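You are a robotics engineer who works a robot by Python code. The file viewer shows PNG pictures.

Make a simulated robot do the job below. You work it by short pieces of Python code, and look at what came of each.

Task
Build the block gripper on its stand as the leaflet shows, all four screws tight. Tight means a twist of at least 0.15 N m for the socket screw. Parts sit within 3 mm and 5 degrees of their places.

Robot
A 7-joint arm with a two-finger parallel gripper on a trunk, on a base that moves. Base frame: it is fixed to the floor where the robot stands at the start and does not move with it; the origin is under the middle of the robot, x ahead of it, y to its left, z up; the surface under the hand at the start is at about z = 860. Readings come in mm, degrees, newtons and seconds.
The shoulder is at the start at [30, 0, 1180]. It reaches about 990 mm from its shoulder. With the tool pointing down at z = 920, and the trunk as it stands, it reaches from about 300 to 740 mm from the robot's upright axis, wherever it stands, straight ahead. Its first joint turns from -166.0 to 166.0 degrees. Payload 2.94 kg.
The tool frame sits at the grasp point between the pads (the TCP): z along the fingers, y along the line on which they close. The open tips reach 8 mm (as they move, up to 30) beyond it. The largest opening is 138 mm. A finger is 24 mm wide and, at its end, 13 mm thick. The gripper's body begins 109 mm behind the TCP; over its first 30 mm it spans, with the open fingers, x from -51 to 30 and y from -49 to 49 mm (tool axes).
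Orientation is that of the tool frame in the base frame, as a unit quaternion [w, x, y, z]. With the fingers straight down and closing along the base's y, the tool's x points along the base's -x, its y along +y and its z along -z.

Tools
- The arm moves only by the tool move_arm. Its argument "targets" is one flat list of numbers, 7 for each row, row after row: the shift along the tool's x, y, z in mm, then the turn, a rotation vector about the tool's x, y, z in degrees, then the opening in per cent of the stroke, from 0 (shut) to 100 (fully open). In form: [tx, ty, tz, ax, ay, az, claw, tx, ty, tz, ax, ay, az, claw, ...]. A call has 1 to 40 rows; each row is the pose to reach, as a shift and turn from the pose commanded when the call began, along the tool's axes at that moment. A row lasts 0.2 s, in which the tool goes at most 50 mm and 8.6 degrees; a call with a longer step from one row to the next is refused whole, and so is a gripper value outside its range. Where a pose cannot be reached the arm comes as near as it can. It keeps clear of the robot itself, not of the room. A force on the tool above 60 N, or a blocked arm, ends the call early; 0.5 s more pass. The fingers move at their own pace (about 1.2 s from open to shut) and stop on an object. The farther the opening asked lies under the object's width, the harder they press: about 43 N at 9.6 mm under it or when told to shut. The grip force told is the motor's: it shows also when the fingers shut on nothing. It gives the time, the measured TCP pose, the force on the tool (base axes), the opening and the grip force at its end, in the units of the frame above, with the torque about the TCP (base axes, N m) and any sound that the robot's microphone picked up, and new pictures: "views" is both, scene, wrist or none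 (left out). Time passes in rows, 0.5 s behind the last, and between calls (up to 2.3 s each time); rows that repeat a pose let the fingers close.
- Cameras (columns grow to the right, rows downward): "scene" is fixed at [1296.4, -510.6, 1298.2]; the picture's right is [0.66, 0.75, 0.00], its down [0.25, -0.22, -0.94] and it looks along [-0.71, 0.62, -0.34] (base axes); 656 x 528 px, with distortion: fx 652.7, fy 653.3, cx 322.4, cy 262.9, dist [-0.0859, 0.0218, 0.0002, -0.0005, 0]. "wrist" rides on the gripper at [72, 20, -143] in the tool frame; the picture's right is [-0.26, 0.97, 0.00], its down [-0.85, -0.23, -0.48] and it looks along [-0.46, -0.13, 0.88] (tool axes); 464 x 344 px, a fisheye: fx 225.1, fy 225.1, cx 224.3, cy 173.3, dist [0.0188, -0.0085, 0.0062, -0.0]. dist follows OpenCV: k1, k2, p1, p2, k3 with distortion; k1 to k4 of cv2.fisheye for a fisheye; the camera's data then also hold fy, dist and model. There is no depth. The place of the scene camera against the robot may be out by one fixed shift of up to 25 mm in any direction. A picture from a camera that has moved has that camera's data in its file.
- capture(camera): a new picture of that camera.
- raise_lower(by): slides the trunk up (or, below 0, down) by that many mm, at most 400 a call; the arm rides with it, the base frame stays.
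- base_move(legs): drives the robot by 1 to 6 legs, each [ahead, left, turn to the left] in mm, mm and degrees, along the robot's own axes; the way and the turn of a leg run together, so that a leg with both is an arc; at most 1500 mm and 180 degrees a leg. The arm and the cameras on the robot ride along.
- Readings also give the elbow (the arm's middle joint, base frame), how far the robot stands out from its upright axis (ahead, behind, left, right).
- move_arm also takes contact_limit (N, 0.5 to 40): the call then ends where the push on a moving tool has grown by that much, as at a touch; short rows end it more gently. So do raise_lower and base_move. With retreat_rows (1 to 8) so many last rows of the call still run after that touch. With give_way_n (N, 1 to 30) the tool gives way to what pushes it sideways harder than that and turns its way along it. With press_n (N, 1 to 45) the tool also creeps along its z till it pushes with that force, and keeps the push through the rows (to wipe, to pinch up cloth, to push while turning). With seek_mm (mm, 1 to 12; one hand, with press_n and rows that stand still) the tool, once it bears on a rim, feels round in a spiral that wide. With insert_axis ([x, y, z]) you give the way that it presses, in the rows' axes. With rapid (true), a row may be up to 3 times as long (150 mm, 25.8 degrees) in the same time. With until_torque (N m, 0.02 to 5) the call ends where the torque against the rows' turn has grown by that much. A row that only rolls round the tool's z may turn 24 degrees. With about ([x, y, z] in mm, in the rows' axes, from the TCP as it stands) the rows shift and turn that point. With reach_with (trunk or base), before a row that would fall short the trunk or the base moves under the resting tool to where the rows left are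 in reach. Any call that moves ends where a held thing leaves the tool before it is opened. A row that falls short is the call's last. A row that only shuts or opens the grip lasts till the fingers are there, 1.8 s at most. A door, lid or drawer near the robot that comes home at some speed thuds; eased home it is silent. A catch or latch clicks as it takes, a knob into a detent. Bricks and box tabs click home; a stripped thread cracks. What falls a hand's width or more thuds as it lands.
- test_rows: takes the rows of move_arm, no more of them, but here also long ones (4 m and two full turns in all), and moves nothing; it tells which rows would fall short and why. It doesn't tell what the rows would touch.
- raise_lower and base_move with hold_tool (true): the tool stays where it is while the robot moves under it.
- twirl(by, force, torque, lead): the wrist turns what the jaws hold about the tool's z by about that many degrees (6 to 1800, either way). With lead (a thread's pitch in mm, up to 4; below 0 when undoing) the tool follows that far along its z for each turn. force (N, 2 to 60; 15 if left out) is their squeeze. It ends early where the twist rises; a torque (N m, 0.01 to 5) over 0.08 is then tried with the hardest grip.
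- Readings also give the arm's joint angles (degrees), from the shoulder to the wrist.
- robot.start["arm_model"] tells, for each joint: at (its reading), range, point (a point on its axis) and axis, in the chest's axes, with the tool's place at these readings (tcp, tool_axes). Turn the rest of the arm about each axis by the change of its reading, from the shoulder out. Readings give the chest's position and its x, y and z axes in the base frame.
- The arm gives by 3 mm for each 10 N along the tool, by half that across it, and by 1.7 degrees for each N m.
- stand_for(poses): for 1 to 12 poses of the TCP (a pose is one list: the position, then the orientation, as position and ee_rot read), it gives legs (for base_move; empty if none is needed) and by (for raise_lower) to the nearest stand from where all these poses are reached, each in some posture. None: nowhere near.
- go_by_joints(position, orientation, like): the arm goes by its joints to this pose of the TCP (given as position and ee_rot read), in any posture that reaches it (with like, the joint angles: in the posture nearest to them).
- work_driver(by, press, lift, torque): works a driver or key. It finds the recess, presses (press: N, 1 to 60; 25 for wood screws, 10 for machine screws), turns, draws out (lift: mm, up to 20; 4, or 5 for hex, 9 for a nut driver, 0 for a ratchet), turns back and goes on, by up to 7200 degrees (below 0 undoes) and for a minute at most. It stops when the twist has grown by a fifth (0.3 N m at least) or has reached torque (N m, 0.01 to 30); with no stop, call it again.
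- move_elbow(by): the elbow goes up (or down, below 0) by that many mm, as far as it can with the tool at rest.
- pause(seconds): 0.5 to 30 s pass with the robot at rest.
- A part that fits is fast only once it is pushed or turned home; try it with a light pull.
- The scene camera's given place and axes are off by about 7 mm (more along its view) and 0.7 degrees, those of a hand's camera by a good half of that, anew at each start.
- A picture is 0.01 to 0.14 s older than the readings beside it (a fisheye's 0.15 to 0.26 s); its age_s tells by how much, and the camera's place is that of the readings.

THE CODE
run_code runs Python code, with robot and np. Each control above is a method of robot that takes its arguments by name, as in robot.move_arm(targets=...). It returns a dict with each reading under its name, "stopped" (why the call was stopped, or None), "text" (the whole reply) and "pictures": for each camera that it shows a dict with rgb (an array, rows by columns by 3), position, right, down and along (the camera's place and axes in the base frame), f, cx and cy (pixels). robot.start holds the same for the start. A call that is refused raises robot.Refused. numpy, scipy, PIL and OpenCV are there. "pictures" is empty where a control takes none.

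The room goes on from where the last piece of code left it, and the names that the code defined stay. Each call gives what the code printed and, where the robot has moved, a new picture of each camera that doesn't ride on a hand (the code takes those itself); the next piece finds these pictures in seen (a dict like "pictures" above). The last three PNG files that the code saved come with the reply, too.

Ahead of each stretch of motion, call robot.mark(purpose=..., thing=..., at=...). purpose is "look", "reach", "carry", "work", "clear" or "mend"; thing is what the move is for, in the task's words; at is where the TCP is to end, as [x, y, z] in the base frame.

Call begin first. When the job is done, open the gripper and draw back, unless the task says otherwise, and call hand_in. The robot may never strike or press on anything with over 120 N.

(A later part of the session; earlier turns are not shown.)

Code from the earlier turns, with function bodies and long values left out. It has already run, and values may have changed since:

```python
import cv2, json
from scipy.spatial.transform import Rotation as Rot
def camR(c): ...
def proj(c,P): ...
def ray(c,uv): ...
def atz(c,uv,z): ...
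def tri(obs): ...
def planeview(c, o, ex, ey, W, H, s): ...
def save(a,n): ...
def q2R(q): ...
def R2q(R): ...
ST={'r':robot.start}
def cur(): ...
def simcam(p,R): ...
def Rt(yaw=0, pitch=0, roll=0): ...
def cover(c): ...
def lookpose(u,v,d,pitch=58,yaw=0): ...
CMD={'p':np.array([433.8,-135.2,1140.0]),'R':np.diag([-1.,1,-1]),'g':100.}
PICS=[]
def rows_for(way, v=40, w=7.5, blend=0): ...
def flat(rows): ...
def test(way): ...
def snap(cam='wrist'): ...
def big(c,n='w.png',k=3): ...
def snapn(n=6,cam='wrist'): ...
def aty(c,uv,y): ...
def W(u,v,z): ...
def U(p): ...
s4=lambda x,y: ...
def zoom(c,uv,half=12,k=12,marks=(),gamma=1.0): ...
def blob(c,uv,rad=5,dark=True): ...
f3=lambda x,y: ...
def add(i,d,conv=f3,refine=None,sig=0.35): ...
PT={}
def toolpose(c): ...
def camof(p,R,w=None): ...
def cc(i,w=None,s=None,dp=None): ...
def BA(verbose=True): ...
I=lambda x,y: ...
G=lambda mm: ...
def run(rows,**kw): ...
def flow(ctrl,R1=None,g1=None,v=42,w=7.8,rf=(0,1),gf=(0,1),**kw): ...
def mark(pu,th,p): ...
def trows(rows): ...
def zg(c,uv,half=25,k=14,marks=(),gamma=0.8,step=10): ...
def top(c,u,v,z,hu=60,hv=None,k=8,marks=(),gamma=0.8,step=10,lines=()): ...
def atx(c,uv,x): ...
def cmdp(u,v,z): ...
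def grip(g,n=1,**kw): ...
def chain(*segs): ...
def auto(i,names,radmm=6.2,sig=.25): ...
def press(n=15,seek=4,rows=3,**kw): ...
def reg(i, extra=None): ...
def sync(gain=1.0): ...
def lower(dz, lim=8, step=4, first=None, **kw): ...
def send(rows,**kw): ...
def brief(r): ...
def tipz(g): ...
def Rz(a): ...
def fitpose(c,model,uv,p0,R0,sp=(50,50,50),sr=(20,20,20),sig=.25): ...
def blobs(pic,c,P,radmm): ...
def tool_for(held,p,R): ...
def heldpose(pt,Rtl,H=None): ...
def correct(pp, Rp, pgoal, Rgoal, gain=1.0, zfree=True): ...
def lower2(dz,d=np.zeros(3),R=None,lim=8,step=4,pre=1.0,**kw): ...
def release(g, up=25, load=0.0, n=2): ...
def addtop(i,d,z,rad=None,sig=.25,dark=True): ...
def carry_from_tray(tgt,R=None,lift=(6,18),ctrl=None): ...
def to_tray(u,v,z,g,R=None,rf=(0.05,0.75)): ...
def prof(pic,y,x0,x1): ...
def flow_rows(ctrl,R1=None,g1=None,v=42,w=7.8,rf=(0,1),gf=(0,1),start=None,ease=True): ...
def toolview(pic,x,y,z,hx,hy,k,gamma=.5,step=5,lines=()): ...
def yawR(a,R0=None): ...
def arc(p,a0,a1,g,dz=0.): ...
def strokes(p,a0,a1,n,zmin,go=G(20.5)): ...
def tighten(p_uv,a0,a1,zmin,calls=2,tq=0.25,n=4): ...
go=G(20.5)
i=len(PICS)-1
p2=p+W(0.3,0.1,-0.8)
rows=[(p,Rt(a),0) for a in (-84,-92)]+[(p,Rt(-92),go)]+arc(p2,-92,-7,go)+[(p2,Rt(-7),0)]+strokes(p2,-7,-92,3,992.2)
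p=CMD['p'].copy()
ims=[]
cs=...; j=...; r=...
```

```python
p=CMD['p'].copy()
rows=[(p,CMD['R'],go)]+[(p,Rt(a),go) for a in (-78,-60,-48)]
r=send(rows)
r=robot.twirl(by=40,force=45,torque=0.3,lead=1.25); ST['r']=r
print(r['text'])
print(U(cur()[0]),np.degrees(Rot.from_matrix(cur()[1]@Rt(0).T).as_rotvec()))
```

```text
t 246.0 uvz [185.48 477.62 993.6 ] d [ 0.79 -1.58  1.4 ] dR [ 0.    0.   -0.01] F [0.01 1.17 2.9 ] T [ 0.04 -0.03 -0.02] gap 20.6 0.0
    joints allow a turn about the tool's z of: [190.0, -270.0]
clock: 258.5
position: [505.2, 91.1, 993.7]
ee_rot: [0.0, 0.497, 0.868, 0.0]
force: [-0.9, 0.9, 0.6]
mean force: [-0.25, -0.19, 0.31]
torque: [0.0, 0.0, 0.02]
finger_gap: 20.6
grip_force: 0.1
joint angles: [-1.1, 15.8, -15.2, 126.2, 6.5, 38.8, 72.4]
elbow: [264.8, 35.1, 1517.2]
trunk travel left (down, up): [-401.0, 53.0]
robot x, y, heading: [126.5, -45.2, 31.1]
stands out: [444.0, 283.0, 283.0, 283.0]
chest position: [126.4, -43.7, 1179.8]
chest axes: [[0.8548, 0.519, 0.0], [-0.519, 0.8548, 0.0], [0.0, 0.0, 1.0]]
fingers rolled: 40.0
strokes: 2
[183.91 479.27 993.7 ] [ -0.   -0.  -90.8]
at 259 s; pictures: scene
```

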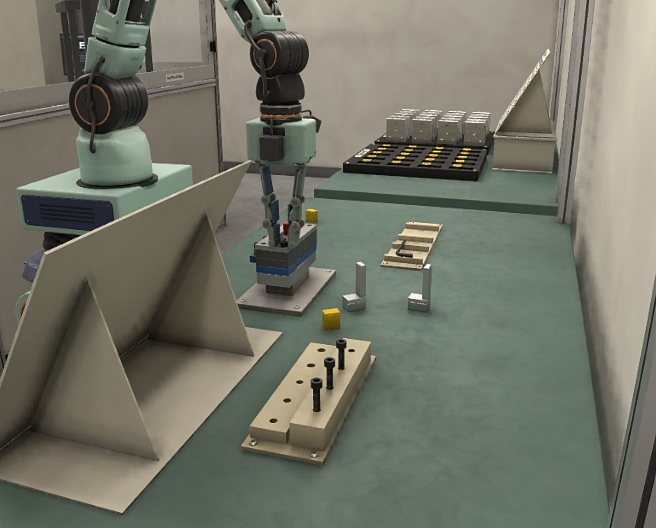

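```python
print({k:v for k,v in r.items() if k not in ('pictures','text')})
CMD['p'],CMD['R']=cur(); CMD['g']=go
c=snapn(10); i=len(PICS)-1; big(c)
def hv(k,z=970.3,uv=(183.8,478.8)):
    cam=cc(k); 
    im=top(k,uv[0],uv[1],z,9,9,k=18,gamma=.45,step=5); cv2.putText(im,str(k),(130,310),0,.6,(255,0,0),1); return im
save(np.hstack([hv(k) for k in (107,108,110,i)]),'a.png')
```

```text
{'stopped': None, 'clock': 258.5, 'position': [505.2, 91.1, 993.7], 'ee_rot': [0.0, 0.497, 0.868, 0.0], 'force': [-0.9, 0.9, 0.6], 'mean force': [-0.25, -0.19, 0.31], 'torque': [0.0, 0.0, 0.02], 'finger_gap': 20.6, 'grip_force': 0.1, 'joint angles': [-1.1, 15.8, -15.2, 126.2, 6.5, 38.8, 72.4], 'elbow': [264.8, 35.1, 1517.2], 'trunk travel left (down, up)': [-401.0, 53.0], 'robot x, y, heading': [126.5, -45.2, 31.1], 'stands out': [444.0, 283.0, 283.0, 283.0], 'chest position': [126.4, -43.7, 1179.8], 'chest axes': [[0.8548, 0.519, 0.0], [-0.519, 0.8548, 0.0], [0.0, 0.0, 1.0]], 'fingers rolled': 40.0, 'strokes': 2}
pic 111
at 259 s; pictures: w.png, a.png
```

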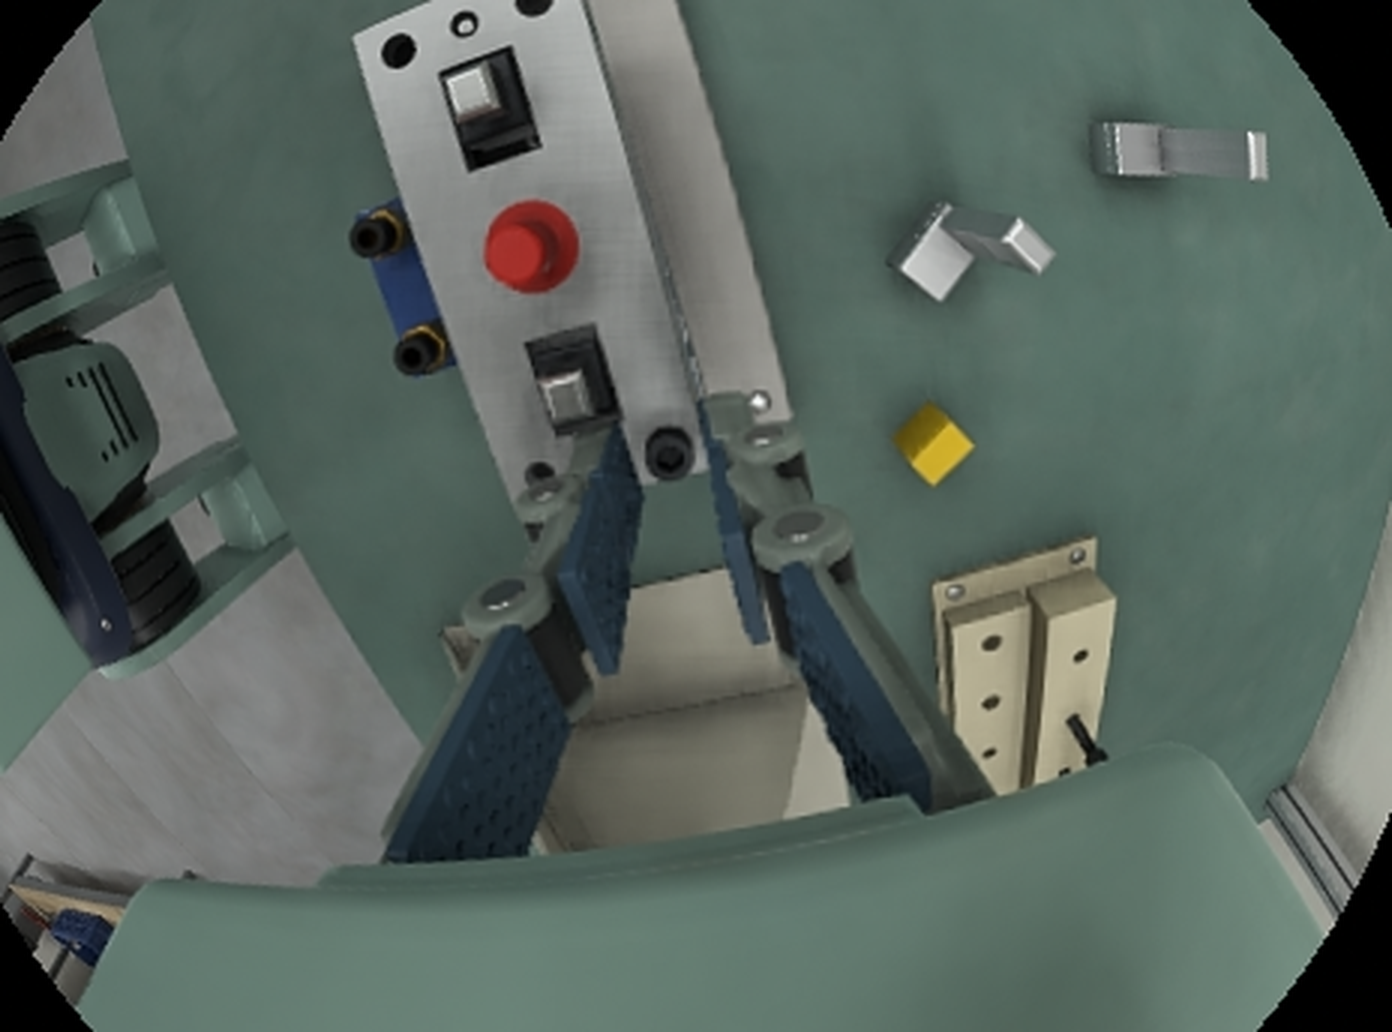

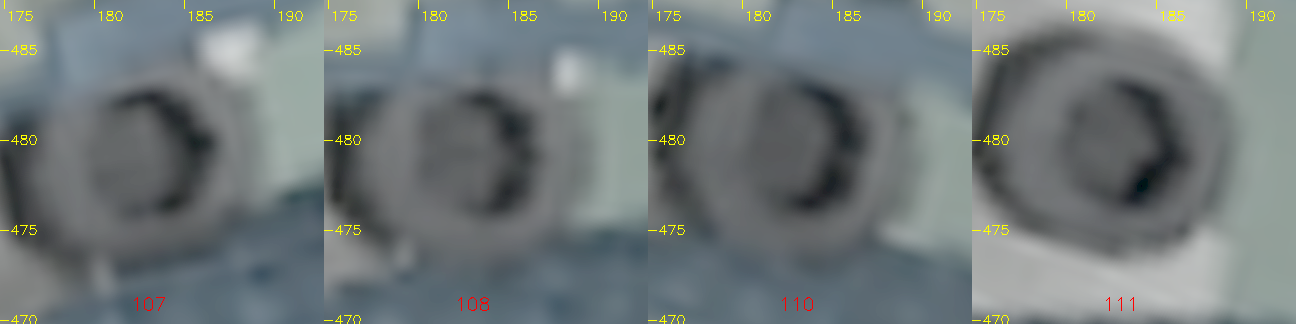

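```python
p=W(183.6,479.0,992.6)
r=send(arc(p,-90.8,-30,go)+[(p,Rt(-30),0)])
prof=[]
for a in (-33,-37,-41,-45,-49,-53,-57,-61):
    r=send([(p,Rt(a),0)]); prof.append((a,r['torque'][2],r['finger_gap']))
print(prof)
```

```text
t 260.4 uvz [182.51 479.07 993.6 ] d [-1.09  0.07  1.  ] dR [ 0.06  0.1  -0.18] F [-2.21  0.99  1.1 ] T [ 0.08  0.01 -0.04] gap 13.2 42.6
    joints allow a turn about the tool's z of: [210.0, -250.0]
t 260.9 uvz [182.45 478.99 993.6 ] d [-1.15 -0.01  1.  ] dR [0.28 0.23 0.41] F [-0.13  1.72  3.2 ] T [0.05 0.02 0.19] gap 13.2 43.0
    joints allow a turn about the tool's z of: [210.0, -250.0]
t 261.6 uvz [182.32 478.95 993.6 ] d [-1.28 -0.05  1.  ] dR [0.06 0.09 0.05] F [ 0.15 -0.33  3.6 ] T [0.04 0.05 0.11] gap 13.2 42.2
    joints allow a turn about the tool's z of: [210.0, -250.0]
t 262.1 uvz [182.26 478.87 993.6 ] d [-1.34 -0.13  1.  ] dR [0.16 0.03 0.27] F [-1.57  2.24  3.3 ] T [0.01 0.03 0.12] gap 12.8 42.8
    joints allow a turn about the tool's z of: [200.0, -260.0]
t 262.6 uvz [182.23 479.01 993.6 ] d [-1.37  0.01  1.  ] dR [-0.09  0.07 -0.11] F [0.19 0.7  2.2 ] T [-0.05 -0.    0.14] gap 12.8 42.6
    joints allow a turn about the tool's z of: [200.0, -260.0]
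t 263.1 uvz [182.23 479.01 993.6 ] d [-1.37  0.01  1.  ] dR [-0.09  0.07  0.18] F [ 0.26  0.43 -3.1 ] T [0.04 0.02 0.22] gap 12.8 43.1
    joints allow a turn about the tool's z of: [190.0, -270.0]
t 263.5 uvz [182.28 479.09 993.6 ] d [-1.32  0.09  1.  ] dR [-0.17  0.15  0.47] F [-0.14 -0.62 -0.4 ] T [-0.   -0.02  0.21] gap 12.8 42.9
    joints allow a turn about the tool's z of: [190.0, -270.0]
t 264.1 uvz [182.23 479.01 993.6 ] d [-1.37  0.01  1.  ] dR [-0.08  0.24  0.13] F [ 0.59  0.58 -2.6 ] T [-0.01 -0.04  0.24] gap 12.8 42.6
    joints allow a turn about the tool's z of: [190.0, -270.0]
t 264.6 uvz [182.2  479.14 993.6 ] d [-1.4   0.14  1.  ] dR [-0.24  0.25 -0.01] F [-0.05 -0.09 -1.9 ] T [-0.02  0.    0.24] gap 13.3 42.5
    joints allow a turn about the tool's z of: [180.0, -280.0]
[(-33, 0.19, 13.2), (-37, 0.11, 13.2), (-41, 0.12, 12.8), (-45, 0.14, 12.8), (-49, 0.22, 12.8), (-53, 0.21, 12.8), (-57, 0.24, 12.8), (-61, 0.24, 13.3)]
at 265 s; pictures: scene
```

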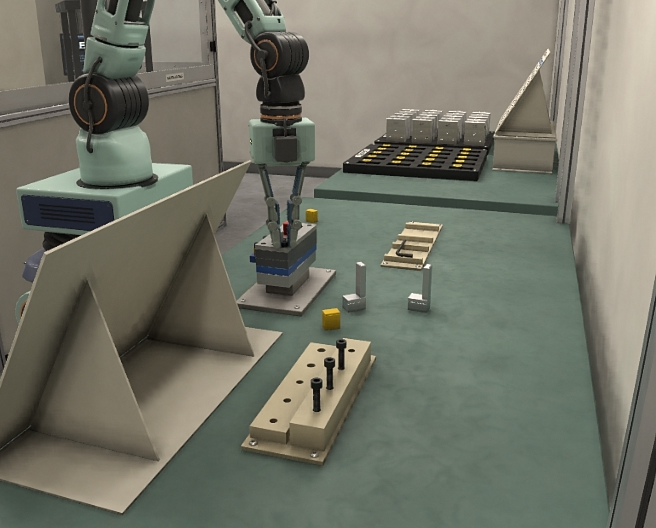

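```python
mark('clear','socket screw 1',CMD['p']+[0,0,30])
r=run(release(G(20.5),30,0))
mark('reach','socket screw 2',W(428.3,645.9,951.5))
r=to_tray(428.3,645.9,969,22)
c=snapn(); i=len(PICS)-1
auto(i,['d1b','d2b'],radmm=5.5)
p,R=reg(i)
a=top(i,428.3,645.9,930.8,16,16,k=20,marks=[(428.3,645.9,6.5),tuple(U(p)[:2])],gamma=0.45,step=5)
save(a,'a.png')
```

```text
t 265.9 uvz [ 184.35  478.07 1024.1 ] d [ 0.75 -0.93  1.5 ] dR [-0.16  0.17 -0.12] F [ 0.44 -0.62  0.2 ] T [-0.04  0.05 -0.01] gap 20.7 0.0
    joints allow a turn about the tool's z of: [180.0, -230.0]
[(183, 494, 1037), (189, 524, 1045), (202, 554, 1046), (222, 579, 1044), (246, 600, 1041), (274, 617, 1036), (303, 630, 1031), (333, 639, 1025), (365, 646, 1017), (404, 649, 1001), (423, 648, 985), (427, 646, 973), (428, 645, 969), (428, 645, 969)]
t 269.0 uvz [427.81 645.77 970.4 ] d [-0.49 -0.13  1.4 ] dR [-0.08  0.14 -0.11] F [ 0.62 -0.14 -0.3 ] T [-0.02  0.    0.02] gap 20.7 0.1
    joints allow a turn about the tool's z of: [230.0, -160.0]
pic 112
d1b [1.3 0.1] d2b [ 1.1 -0.1] 
reg 112 dp [ 0.32 -0.98 -0.16 -0.04 -0.02  0.03] rms 0.08 tool [429.9  644.88 969.87] minus cmd [ 1.6  -1.02  0.87] rot [-0.08  0.07 -0.13] rot abs [-0.08  0.07 -0.13]
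at 269 s; pictures: scene, a.png
```

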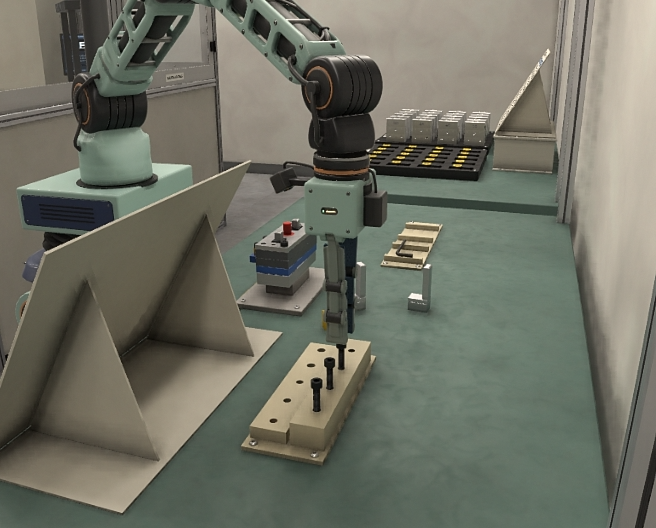

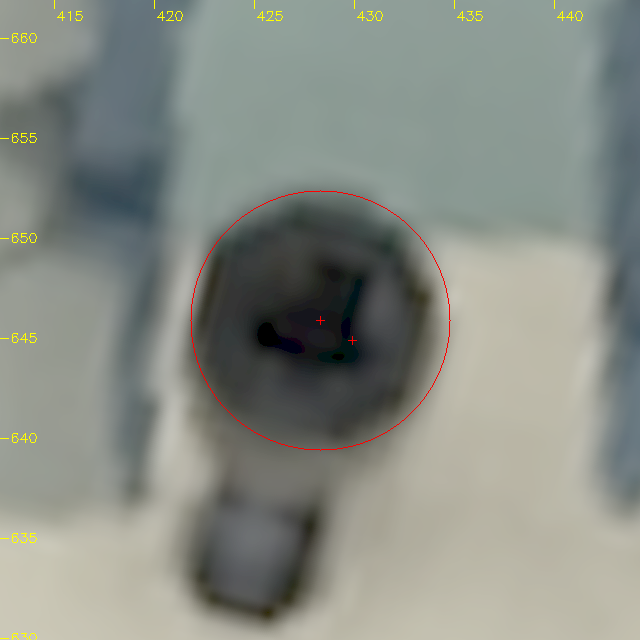

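```python
def sync_read(g=0.9):
    p,R=cur(); CMD['p']=CMD['p']+g*(p-CMD['p'])
def take_screw(u,v):
    sync_read(0.7)
    tg=W(u,v,951.8); R=Rt(0)
    return run(flow_rows([tg],R,G(21),v=12,ease=False)+[(tg,R,G(21)),(tg,R,0)])
def carry_screw(u,v,yaw,name):
    tgt=W(u,v,1058)
    mark('carry',name,W(u,v,996))
    p0=CMD['p'].copy(); R=Rt(0)
    rows=[(p0+[0,0,dz],R,0) for dz in (6,20,40)]
    rows+=flow_rows([p0+[0,0,130],W(190,690,1100),W(u,v+5,1135),tgt],Rt(yaw),0,start=rows[-1],rf=(0.1,0.9))
    print([tuple(int(x) for x in U(r[0])) for r in rows])
    return rows
r=take_screw(427.9,646.1)
rows=carry_screw(61.85,442.8,-8,'socket screw 2')
assert 12<r['finger_gap']<14
r=run(rows)
c=snapn(); i=len(PICS)-1; big(c)
s=snapn(6,'scene'); j=len(PICS)-1
```

```text
t 270.5 uvz [429.28 644.53 952.  ] d [ 1.38 -1.57  0.2 ] dR [-0.08  0.14 -0.11] F [-0.04 -0.45 -0.1 ] T [-0.01 -0.03  0.  ] gap 12.9 42.7
    mean force: [0.07, 0.14, -0.27] / joints allow a turn about the tool's z of: [230.0, -160.0]
[(427, 646, 957), (427, 646, 971), (427, 646, 991), (422, 646, 1012), (395, 647, 1040), (360, 645, 1058), (324, 638, 1072), (287, 628, 1082), (251, 613, 1090), (216, 596, 1095), (183, 574, 1100), (152, 550, 1102), (123, 524, 1101), (96, 495, 1098), (74, 464, 1087), (64, 447, 1073), (62, 443, 1062), (61, 442, 1058), (61, 442, 1058)]
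t 274.7 uvz [  62.57  443.24 1057.7 ] d [ 0.72  0.44 -0.3 ] dR [ 0.08  0.22 -0.37] F [-0.26 -1.01 -0.2 ] T [-0.02 -0.01 -0.01] gap 12.9 43.0
    joints allow a turn about the tool's z of: [150.0, -180.0]
pic 113
pic 114
at 275 s; pictures: scene, w.png
```

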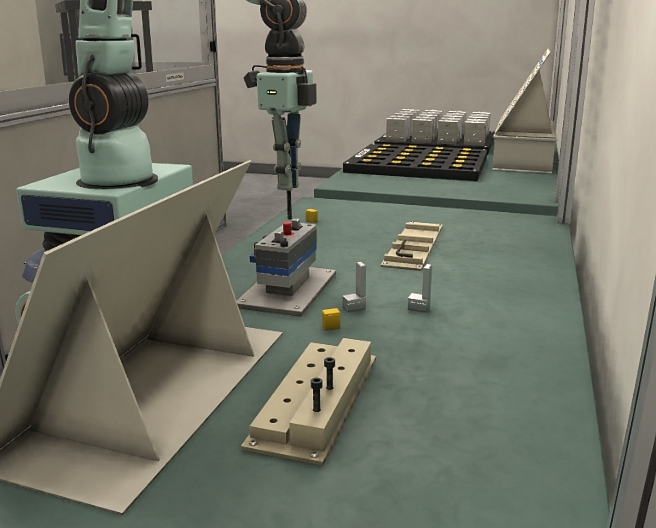

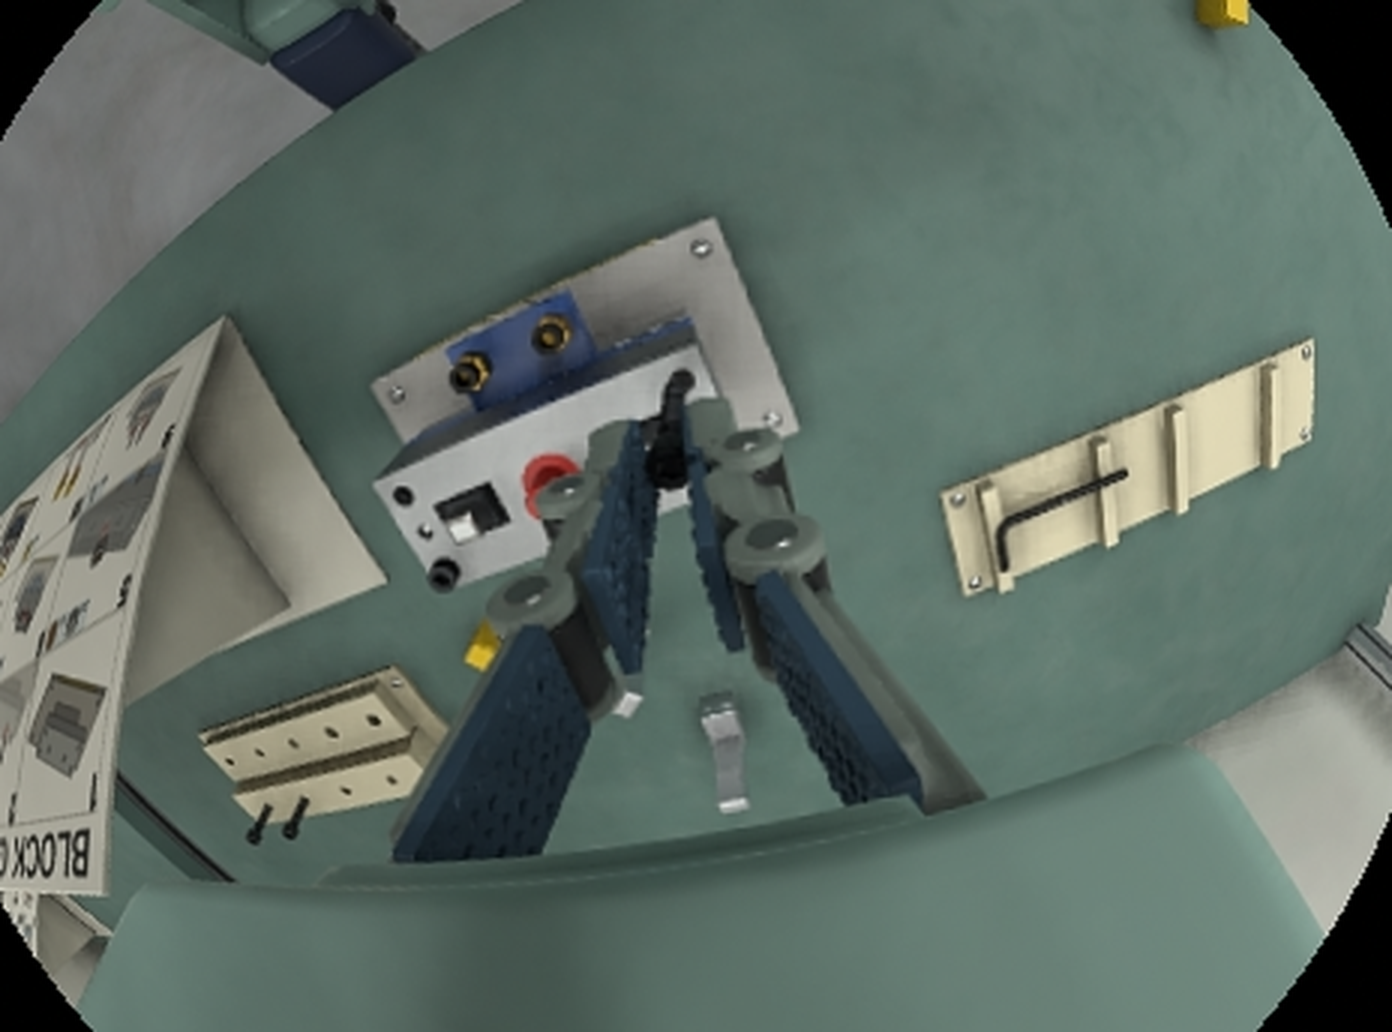

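```python
def showtip(i,j,hole):
    p,R_=cc(i)['tool']; cs=cc(j)
    a=zg(PICS[i],proj(cc(i),p+R_@[0,0,60]),20,16,marks=[proj(cc(i),p+R_@[0,0,z]) for z in (22,86.5)]+[proj(cc(i),PT[hole])],gamma=0.5)
    b=zg(PICS[j],proj(cs,p+R_@[0,0,70]),20,16,marks=[proj(cs,p+R_@[0,0,z]) for z in (30,86.5)]+[proj(cs,PT[hole])],gamma=0.6)
    print('wrist',[proj(cc(i),x).round(2) for x in (p+R_@[0,0,22],p+R_@[0,0,86.5],PT[hole])]); print('scene',[proj(cs,x).round(2) for x in (p+R_@[0,0,30],p+R_@[0,0,86.5],PT[hole])])
    save(np.hstack([a,b]),'a.png')
i,j=113,114
auto(i,['CA'],radmm=5.5)
for n in ('FL','FR','BL'): print(n,proj(cc(i),PT[n])*3+1)
add(i,{'FL':(702,248),'FR':(397,394),'BL':(771,419)},sig=0.5)
p,R_=reg(i); showtip(i,j,'CC')
```

```text
CA [ 1.1 -1.4] 
FL [700.18 247.03]
FR [394.89 393.22]
BL [771.83 419.45]
reg 113 dp [ 0.31 -0.54  1.47 -0.06  0.01  0.04] rms 0.46 tool [  63.76  443.22 1059.48] minus cmd [1.91 0.42 1.48] rot [ 0.08  0.19 -0.29] rot abs [ 0.07  0.2  -8.29]
wrist [array([222.63, 153.29]), array([223.2 , 128.89]), array([224.4 , 125.02])]
scene [array([287.75, 187.1 ]), array([288.49, 217.65]), array([288.63, 223.01])]
at 275 s; pictures: a.png
```

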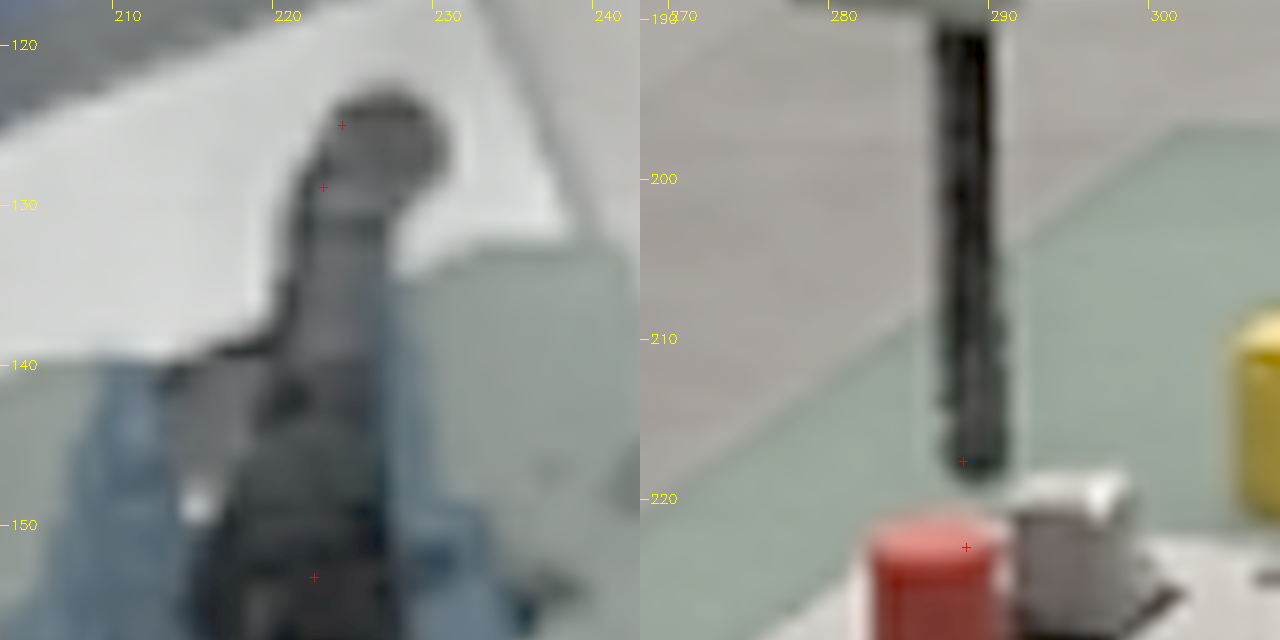

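```python
c=snapn(8); i=len(PICS)-1; print(np.abs(c['rgb'].astype(float)-PICS[113]['rgb']).mean(), c.get('age_s'), U(c['meas'][0]))
ims=[]
for n in ('FL','FR','BL','CA','CC'):
    ims.append(zg(c,proj(cc(i),PT[n]),10,14,marks=[proj(cc(i),PT[n])],gamma=0.8,step=5)); print(n,proj(cc(i),PT[n]).round(2))
save(np.hstack(ims),'a.png')
```

```text
pic 115
0.5450727579524192 0.169 [  62.57  443.24 1057.7 ]
FL [233.06  82.01]
FR [131.3  130.74]
BL [256.94 139.48]
CA [132.9  166.32]
CC [223.77 125.57]
at 275 s; pictures: a.png
```

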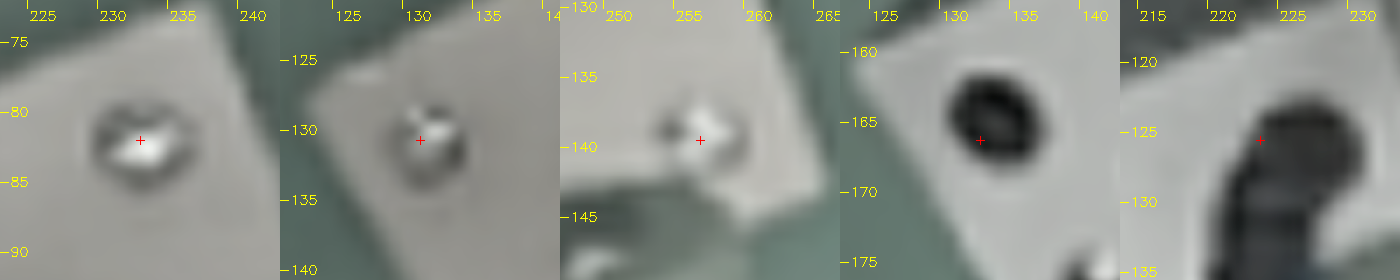

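```python
s=snapn(12,'scene'); j=len(PICS)-1
save(np.hstack([zg(PICS[k],(284,252),42,8,gamma=0.7) for k in (94,j)]),'s.png')
print(U(atz(cc(115),np.array([134.0,164.9]),962.1)),U(atz(cc(115),np.array([227.1,126.4]),962.1)))
mk=[tuple(U(PT[n])[:2])+(4.3,) for n in ('CA','CB','CC','CD')]
save(np.vstack([top(k,122.8,460.8,962.1,80,36,k=8,marks=mk) for k in (93,115)]),'a.png')
save(np.vstack([top(k,122.8,460.8,962.1,80,36,k=8,marks=mk) for k in (97,111)]),'b.png')
```

```text
pic 116
[181.2  441.65 962.1 ] [ 58.97 445.17 962.1 ]
at 275 s; pictures: s.png, a.png, b.png
```

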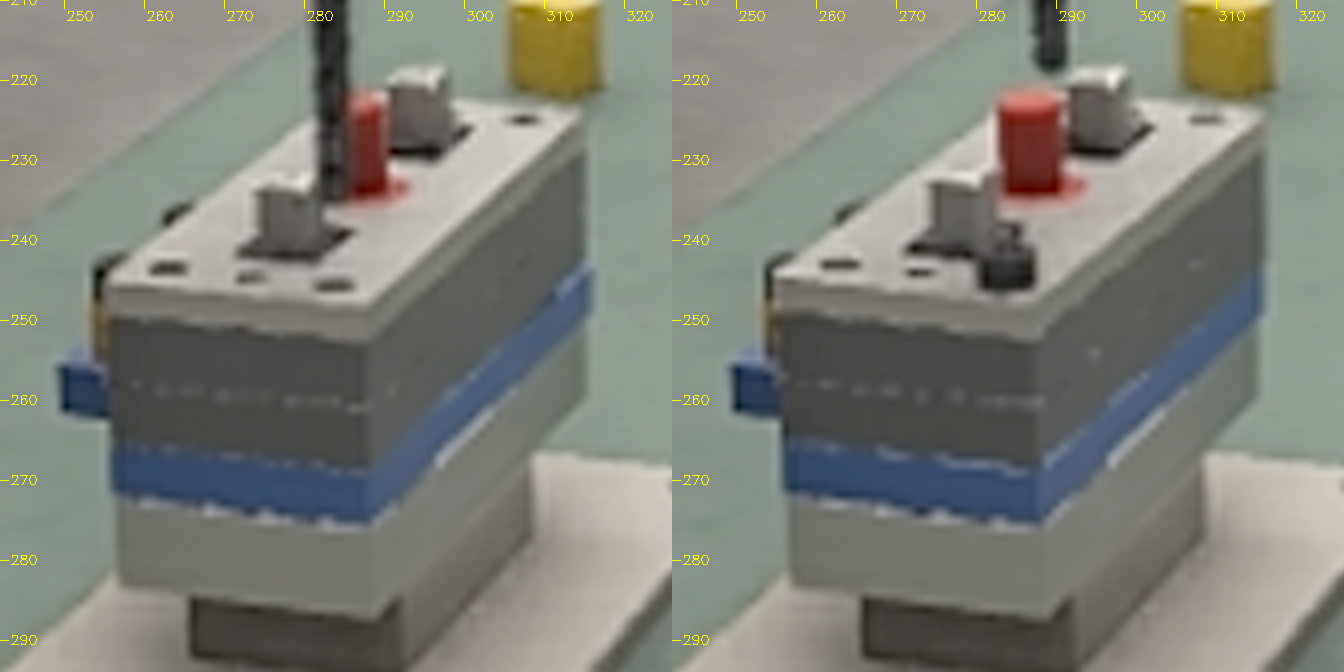

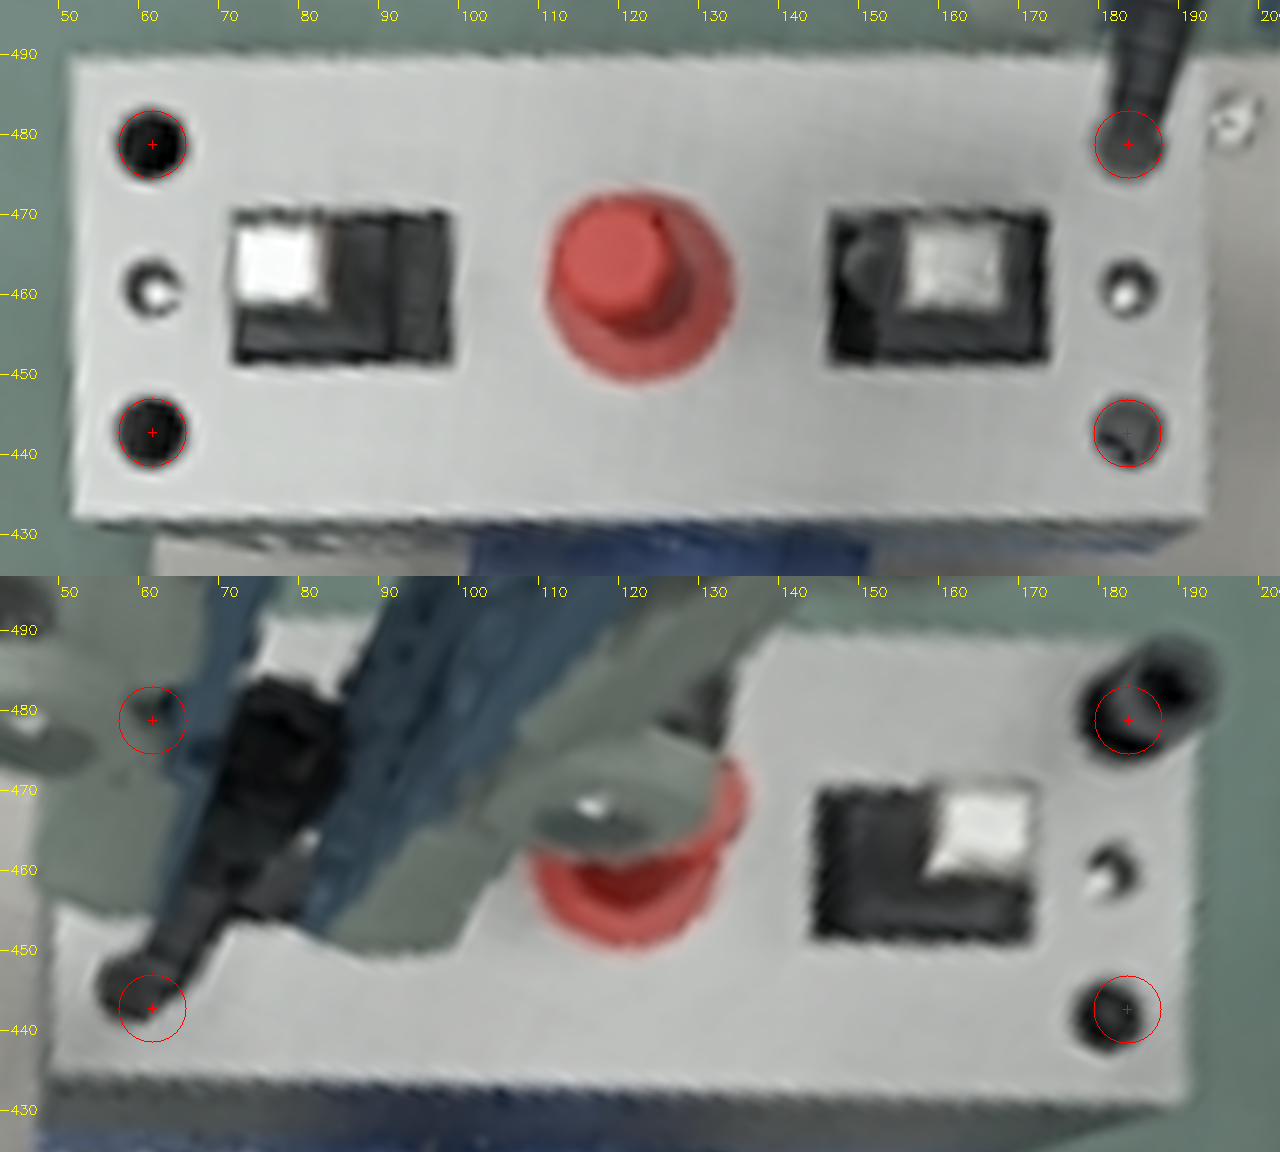

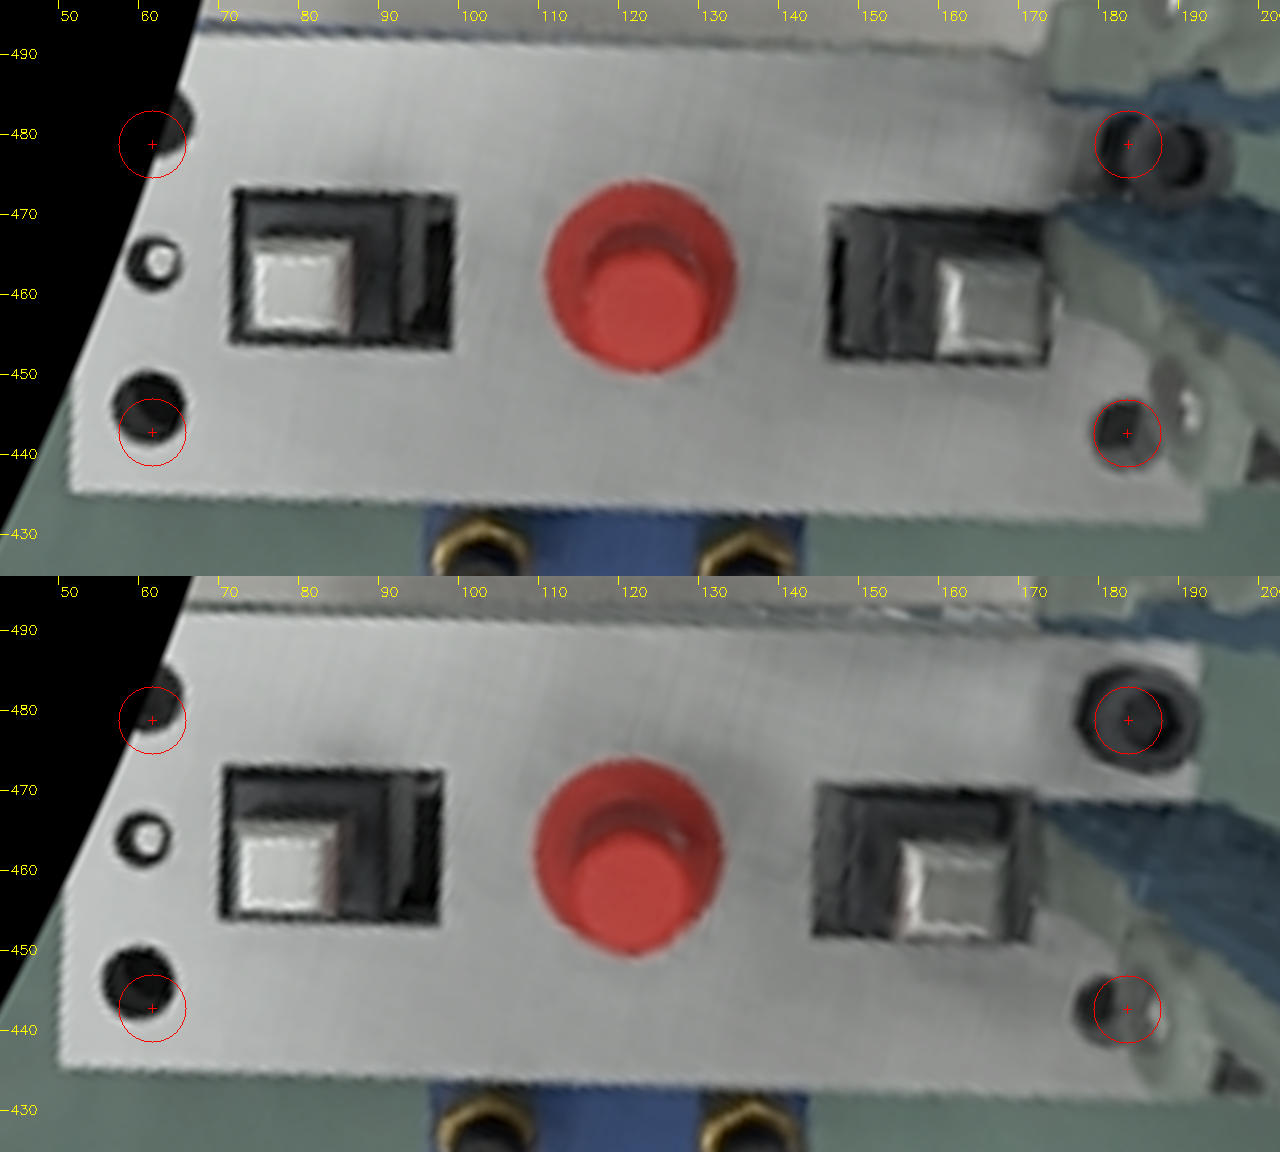

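```python
r=lower2(40,W(-2.2,1.4,0),lim=6,step=5,pre=2.5)
if not r['stopped']:
    p=CMD['p'].copy(); pa=U(cur()[0]); d=W(62.6-pa[0],442.1-pa[1],0); print(U(d))
    r=send([(p+d*f,CMD['R'],0) for f in (0.25,0.5,0.75,1,1,1)])
c=snapn(8); i=len(PICS)-1
s=snapn(8,'scene'); j=len(PICS)-1
save(np.hstack([zg(PICS[k],(284,242),42,8,gamma=0.7) for k in (116,j)]),'s.png')
mk=[tuple(U(PT[n])[:2])+(4.3,) for n in ('CA','CB','CC','CD')]
save(np.vstack([top(k,122.8,460.8,962.1,80,36,k=8,marks=mk) for k in (115,i)]),'a.png')
```

```text
t 277.0 uvz [  63.14  444.18 1016.2 ] d [ 3.49 -0.02 -1.8 ] dR [ 0.08  0.22 -0.37] F [ 0.24 -0.38 -0.4 ] T [-0.03  0.02 -0.03] gap 12.9 42.6
    joints allow a turn about the tool's z of: [160.0, -190.0]
[-0.54 -2.08  0.  ]
t 278.3 uvz [  59.74  442.04 1017.2 ] d [ 0.63 -0.08 -0.8 ] dR [ 0.29  0.14 -0.37] F [0.75 2.   1.1 ] T [0.09 0.01 0.01] gap 12.9 43.2
    mean force: [1.63, 0.25, -0.29] / joints allow a turn about the tool's z of: [160.0, -190.0]
pic 117
pic 118
at 278 s; pictures: scene, s.png, a.png
```

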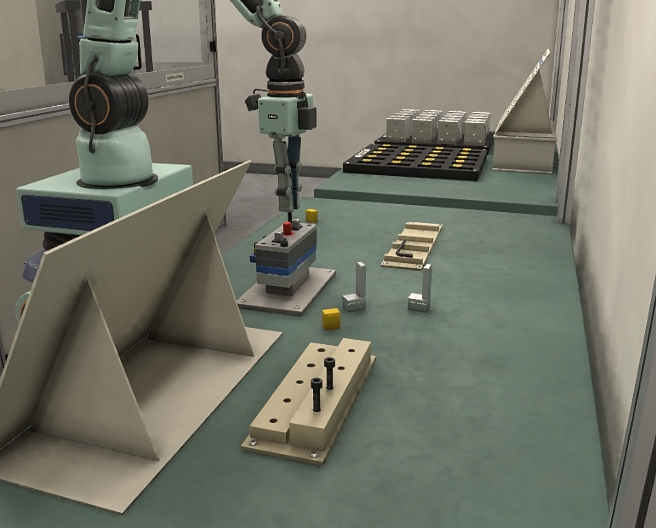

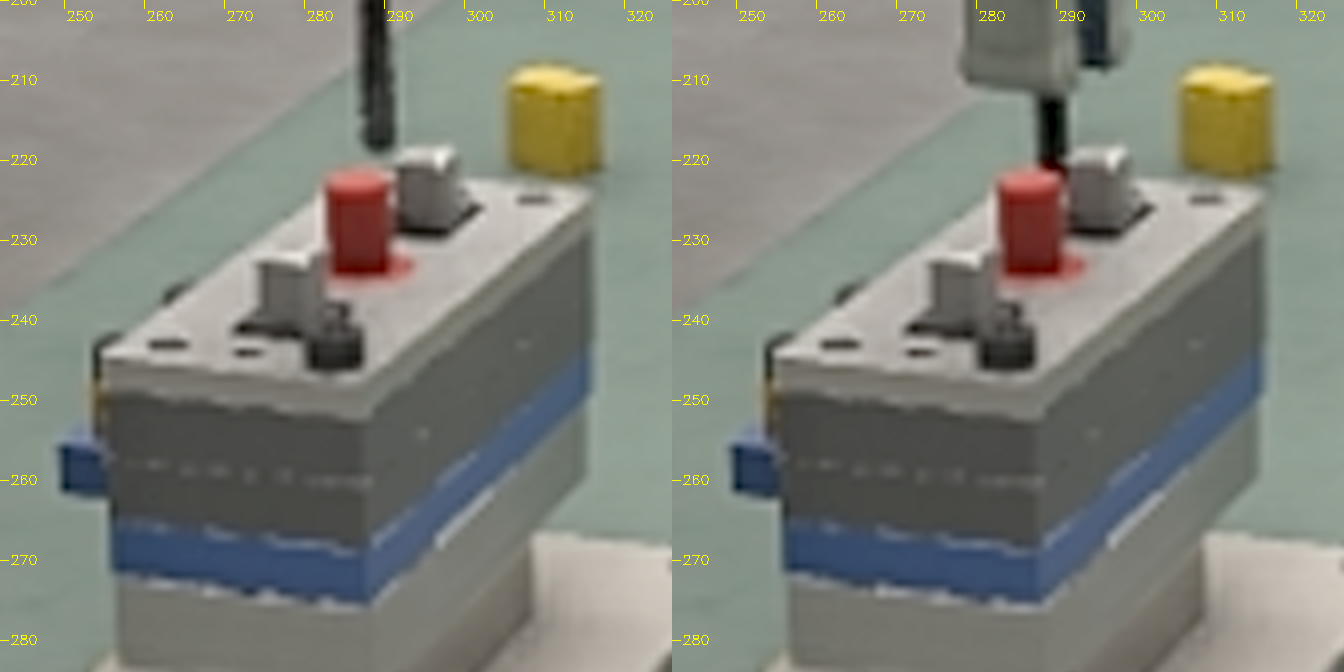

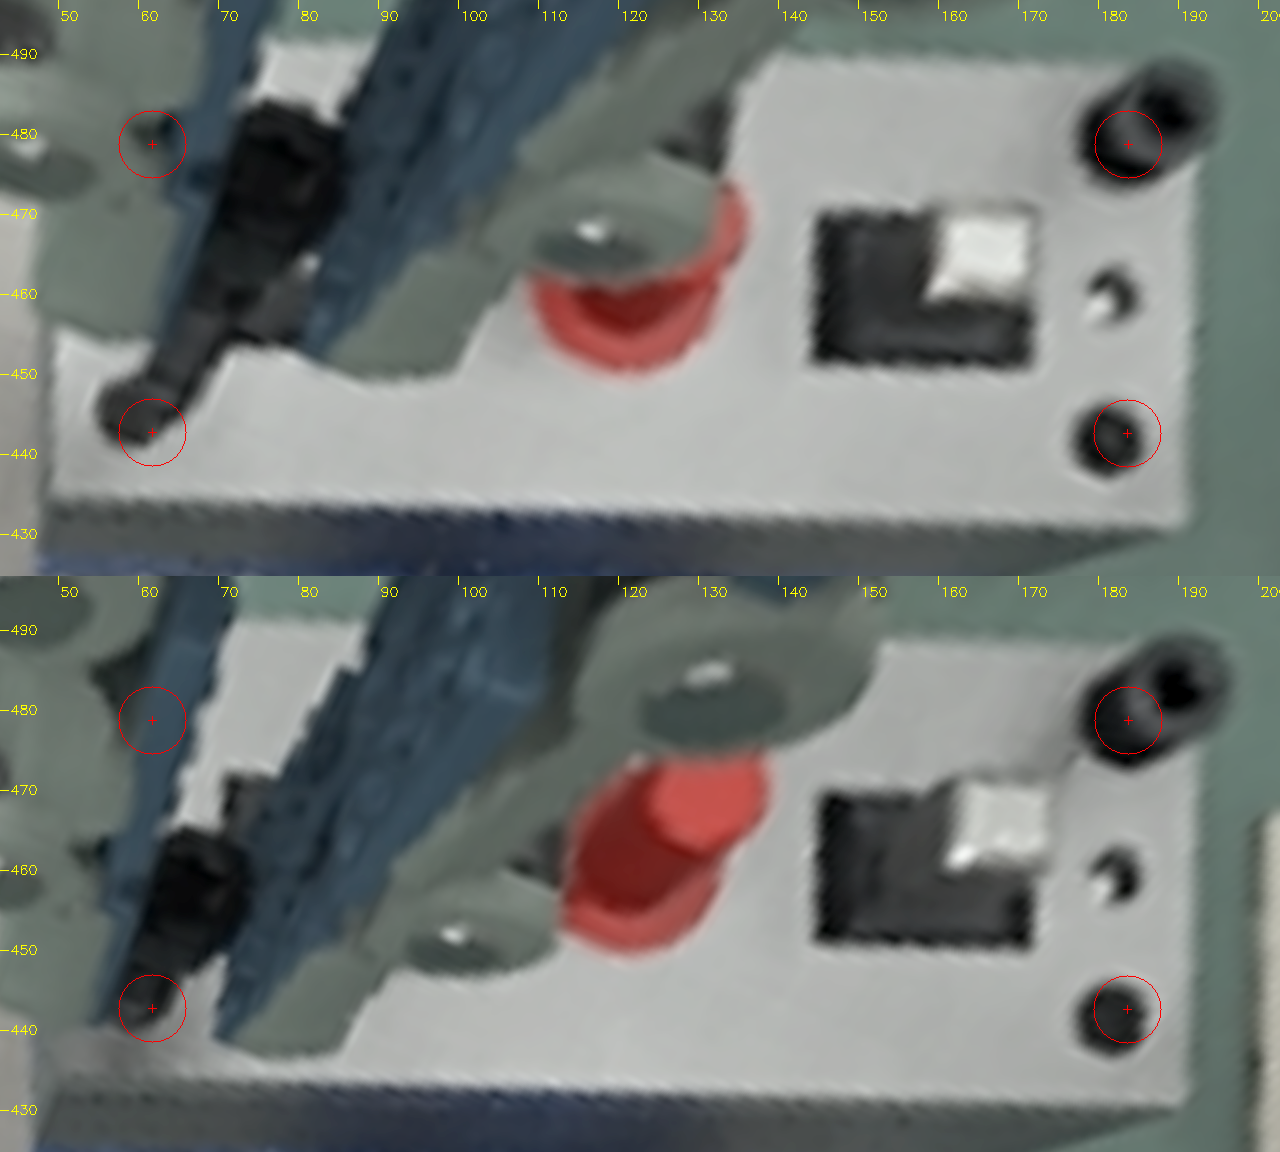

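```python
sync_read(1.0)
p=W(62.0,442.3,1004.5); R=CMD['R']
rows=[(CMD['p']+(p-CMD['p'])*f,R,0) for f in (0.3,0.65,1)]+[(p+W(5,-3.5,0)*f,R,0) for f in (0.2,0.4,0.6,0.8,1,1,1)]
r=send(rows,contact_limit=14)
c=snapn(8); i=len(PICS)-1
s=snapn(8,'scene'); j=len(PICS)-1
save(np.hstack([zg(PICS[k],(284,242),42,8,gamma=0.7) for k in (118,j)]),'s.png')
save(np.vstack([top(k,122.8,460.8,962.1,80,36,k=8,marks=mk) for k in (117,i)]),'a.png')
```

```text
t 280.5 uvz [  62.52  441.99 1004.4 ] d [-4.48  3.19 -0.1 ] dR [ 0.78  0.82 -0.26] F [-11.5    5.92  -1.2 ] T [0.17 0.39 0.  ] gap 12.9 42.8
    mean force: [-0.99, 12.51, -1.25] / joints allow a turn about the tool's z of: [160.0, -250.0]
pic 119
pic 120
at 281 s; pictures: scene, s.png, a.png
```

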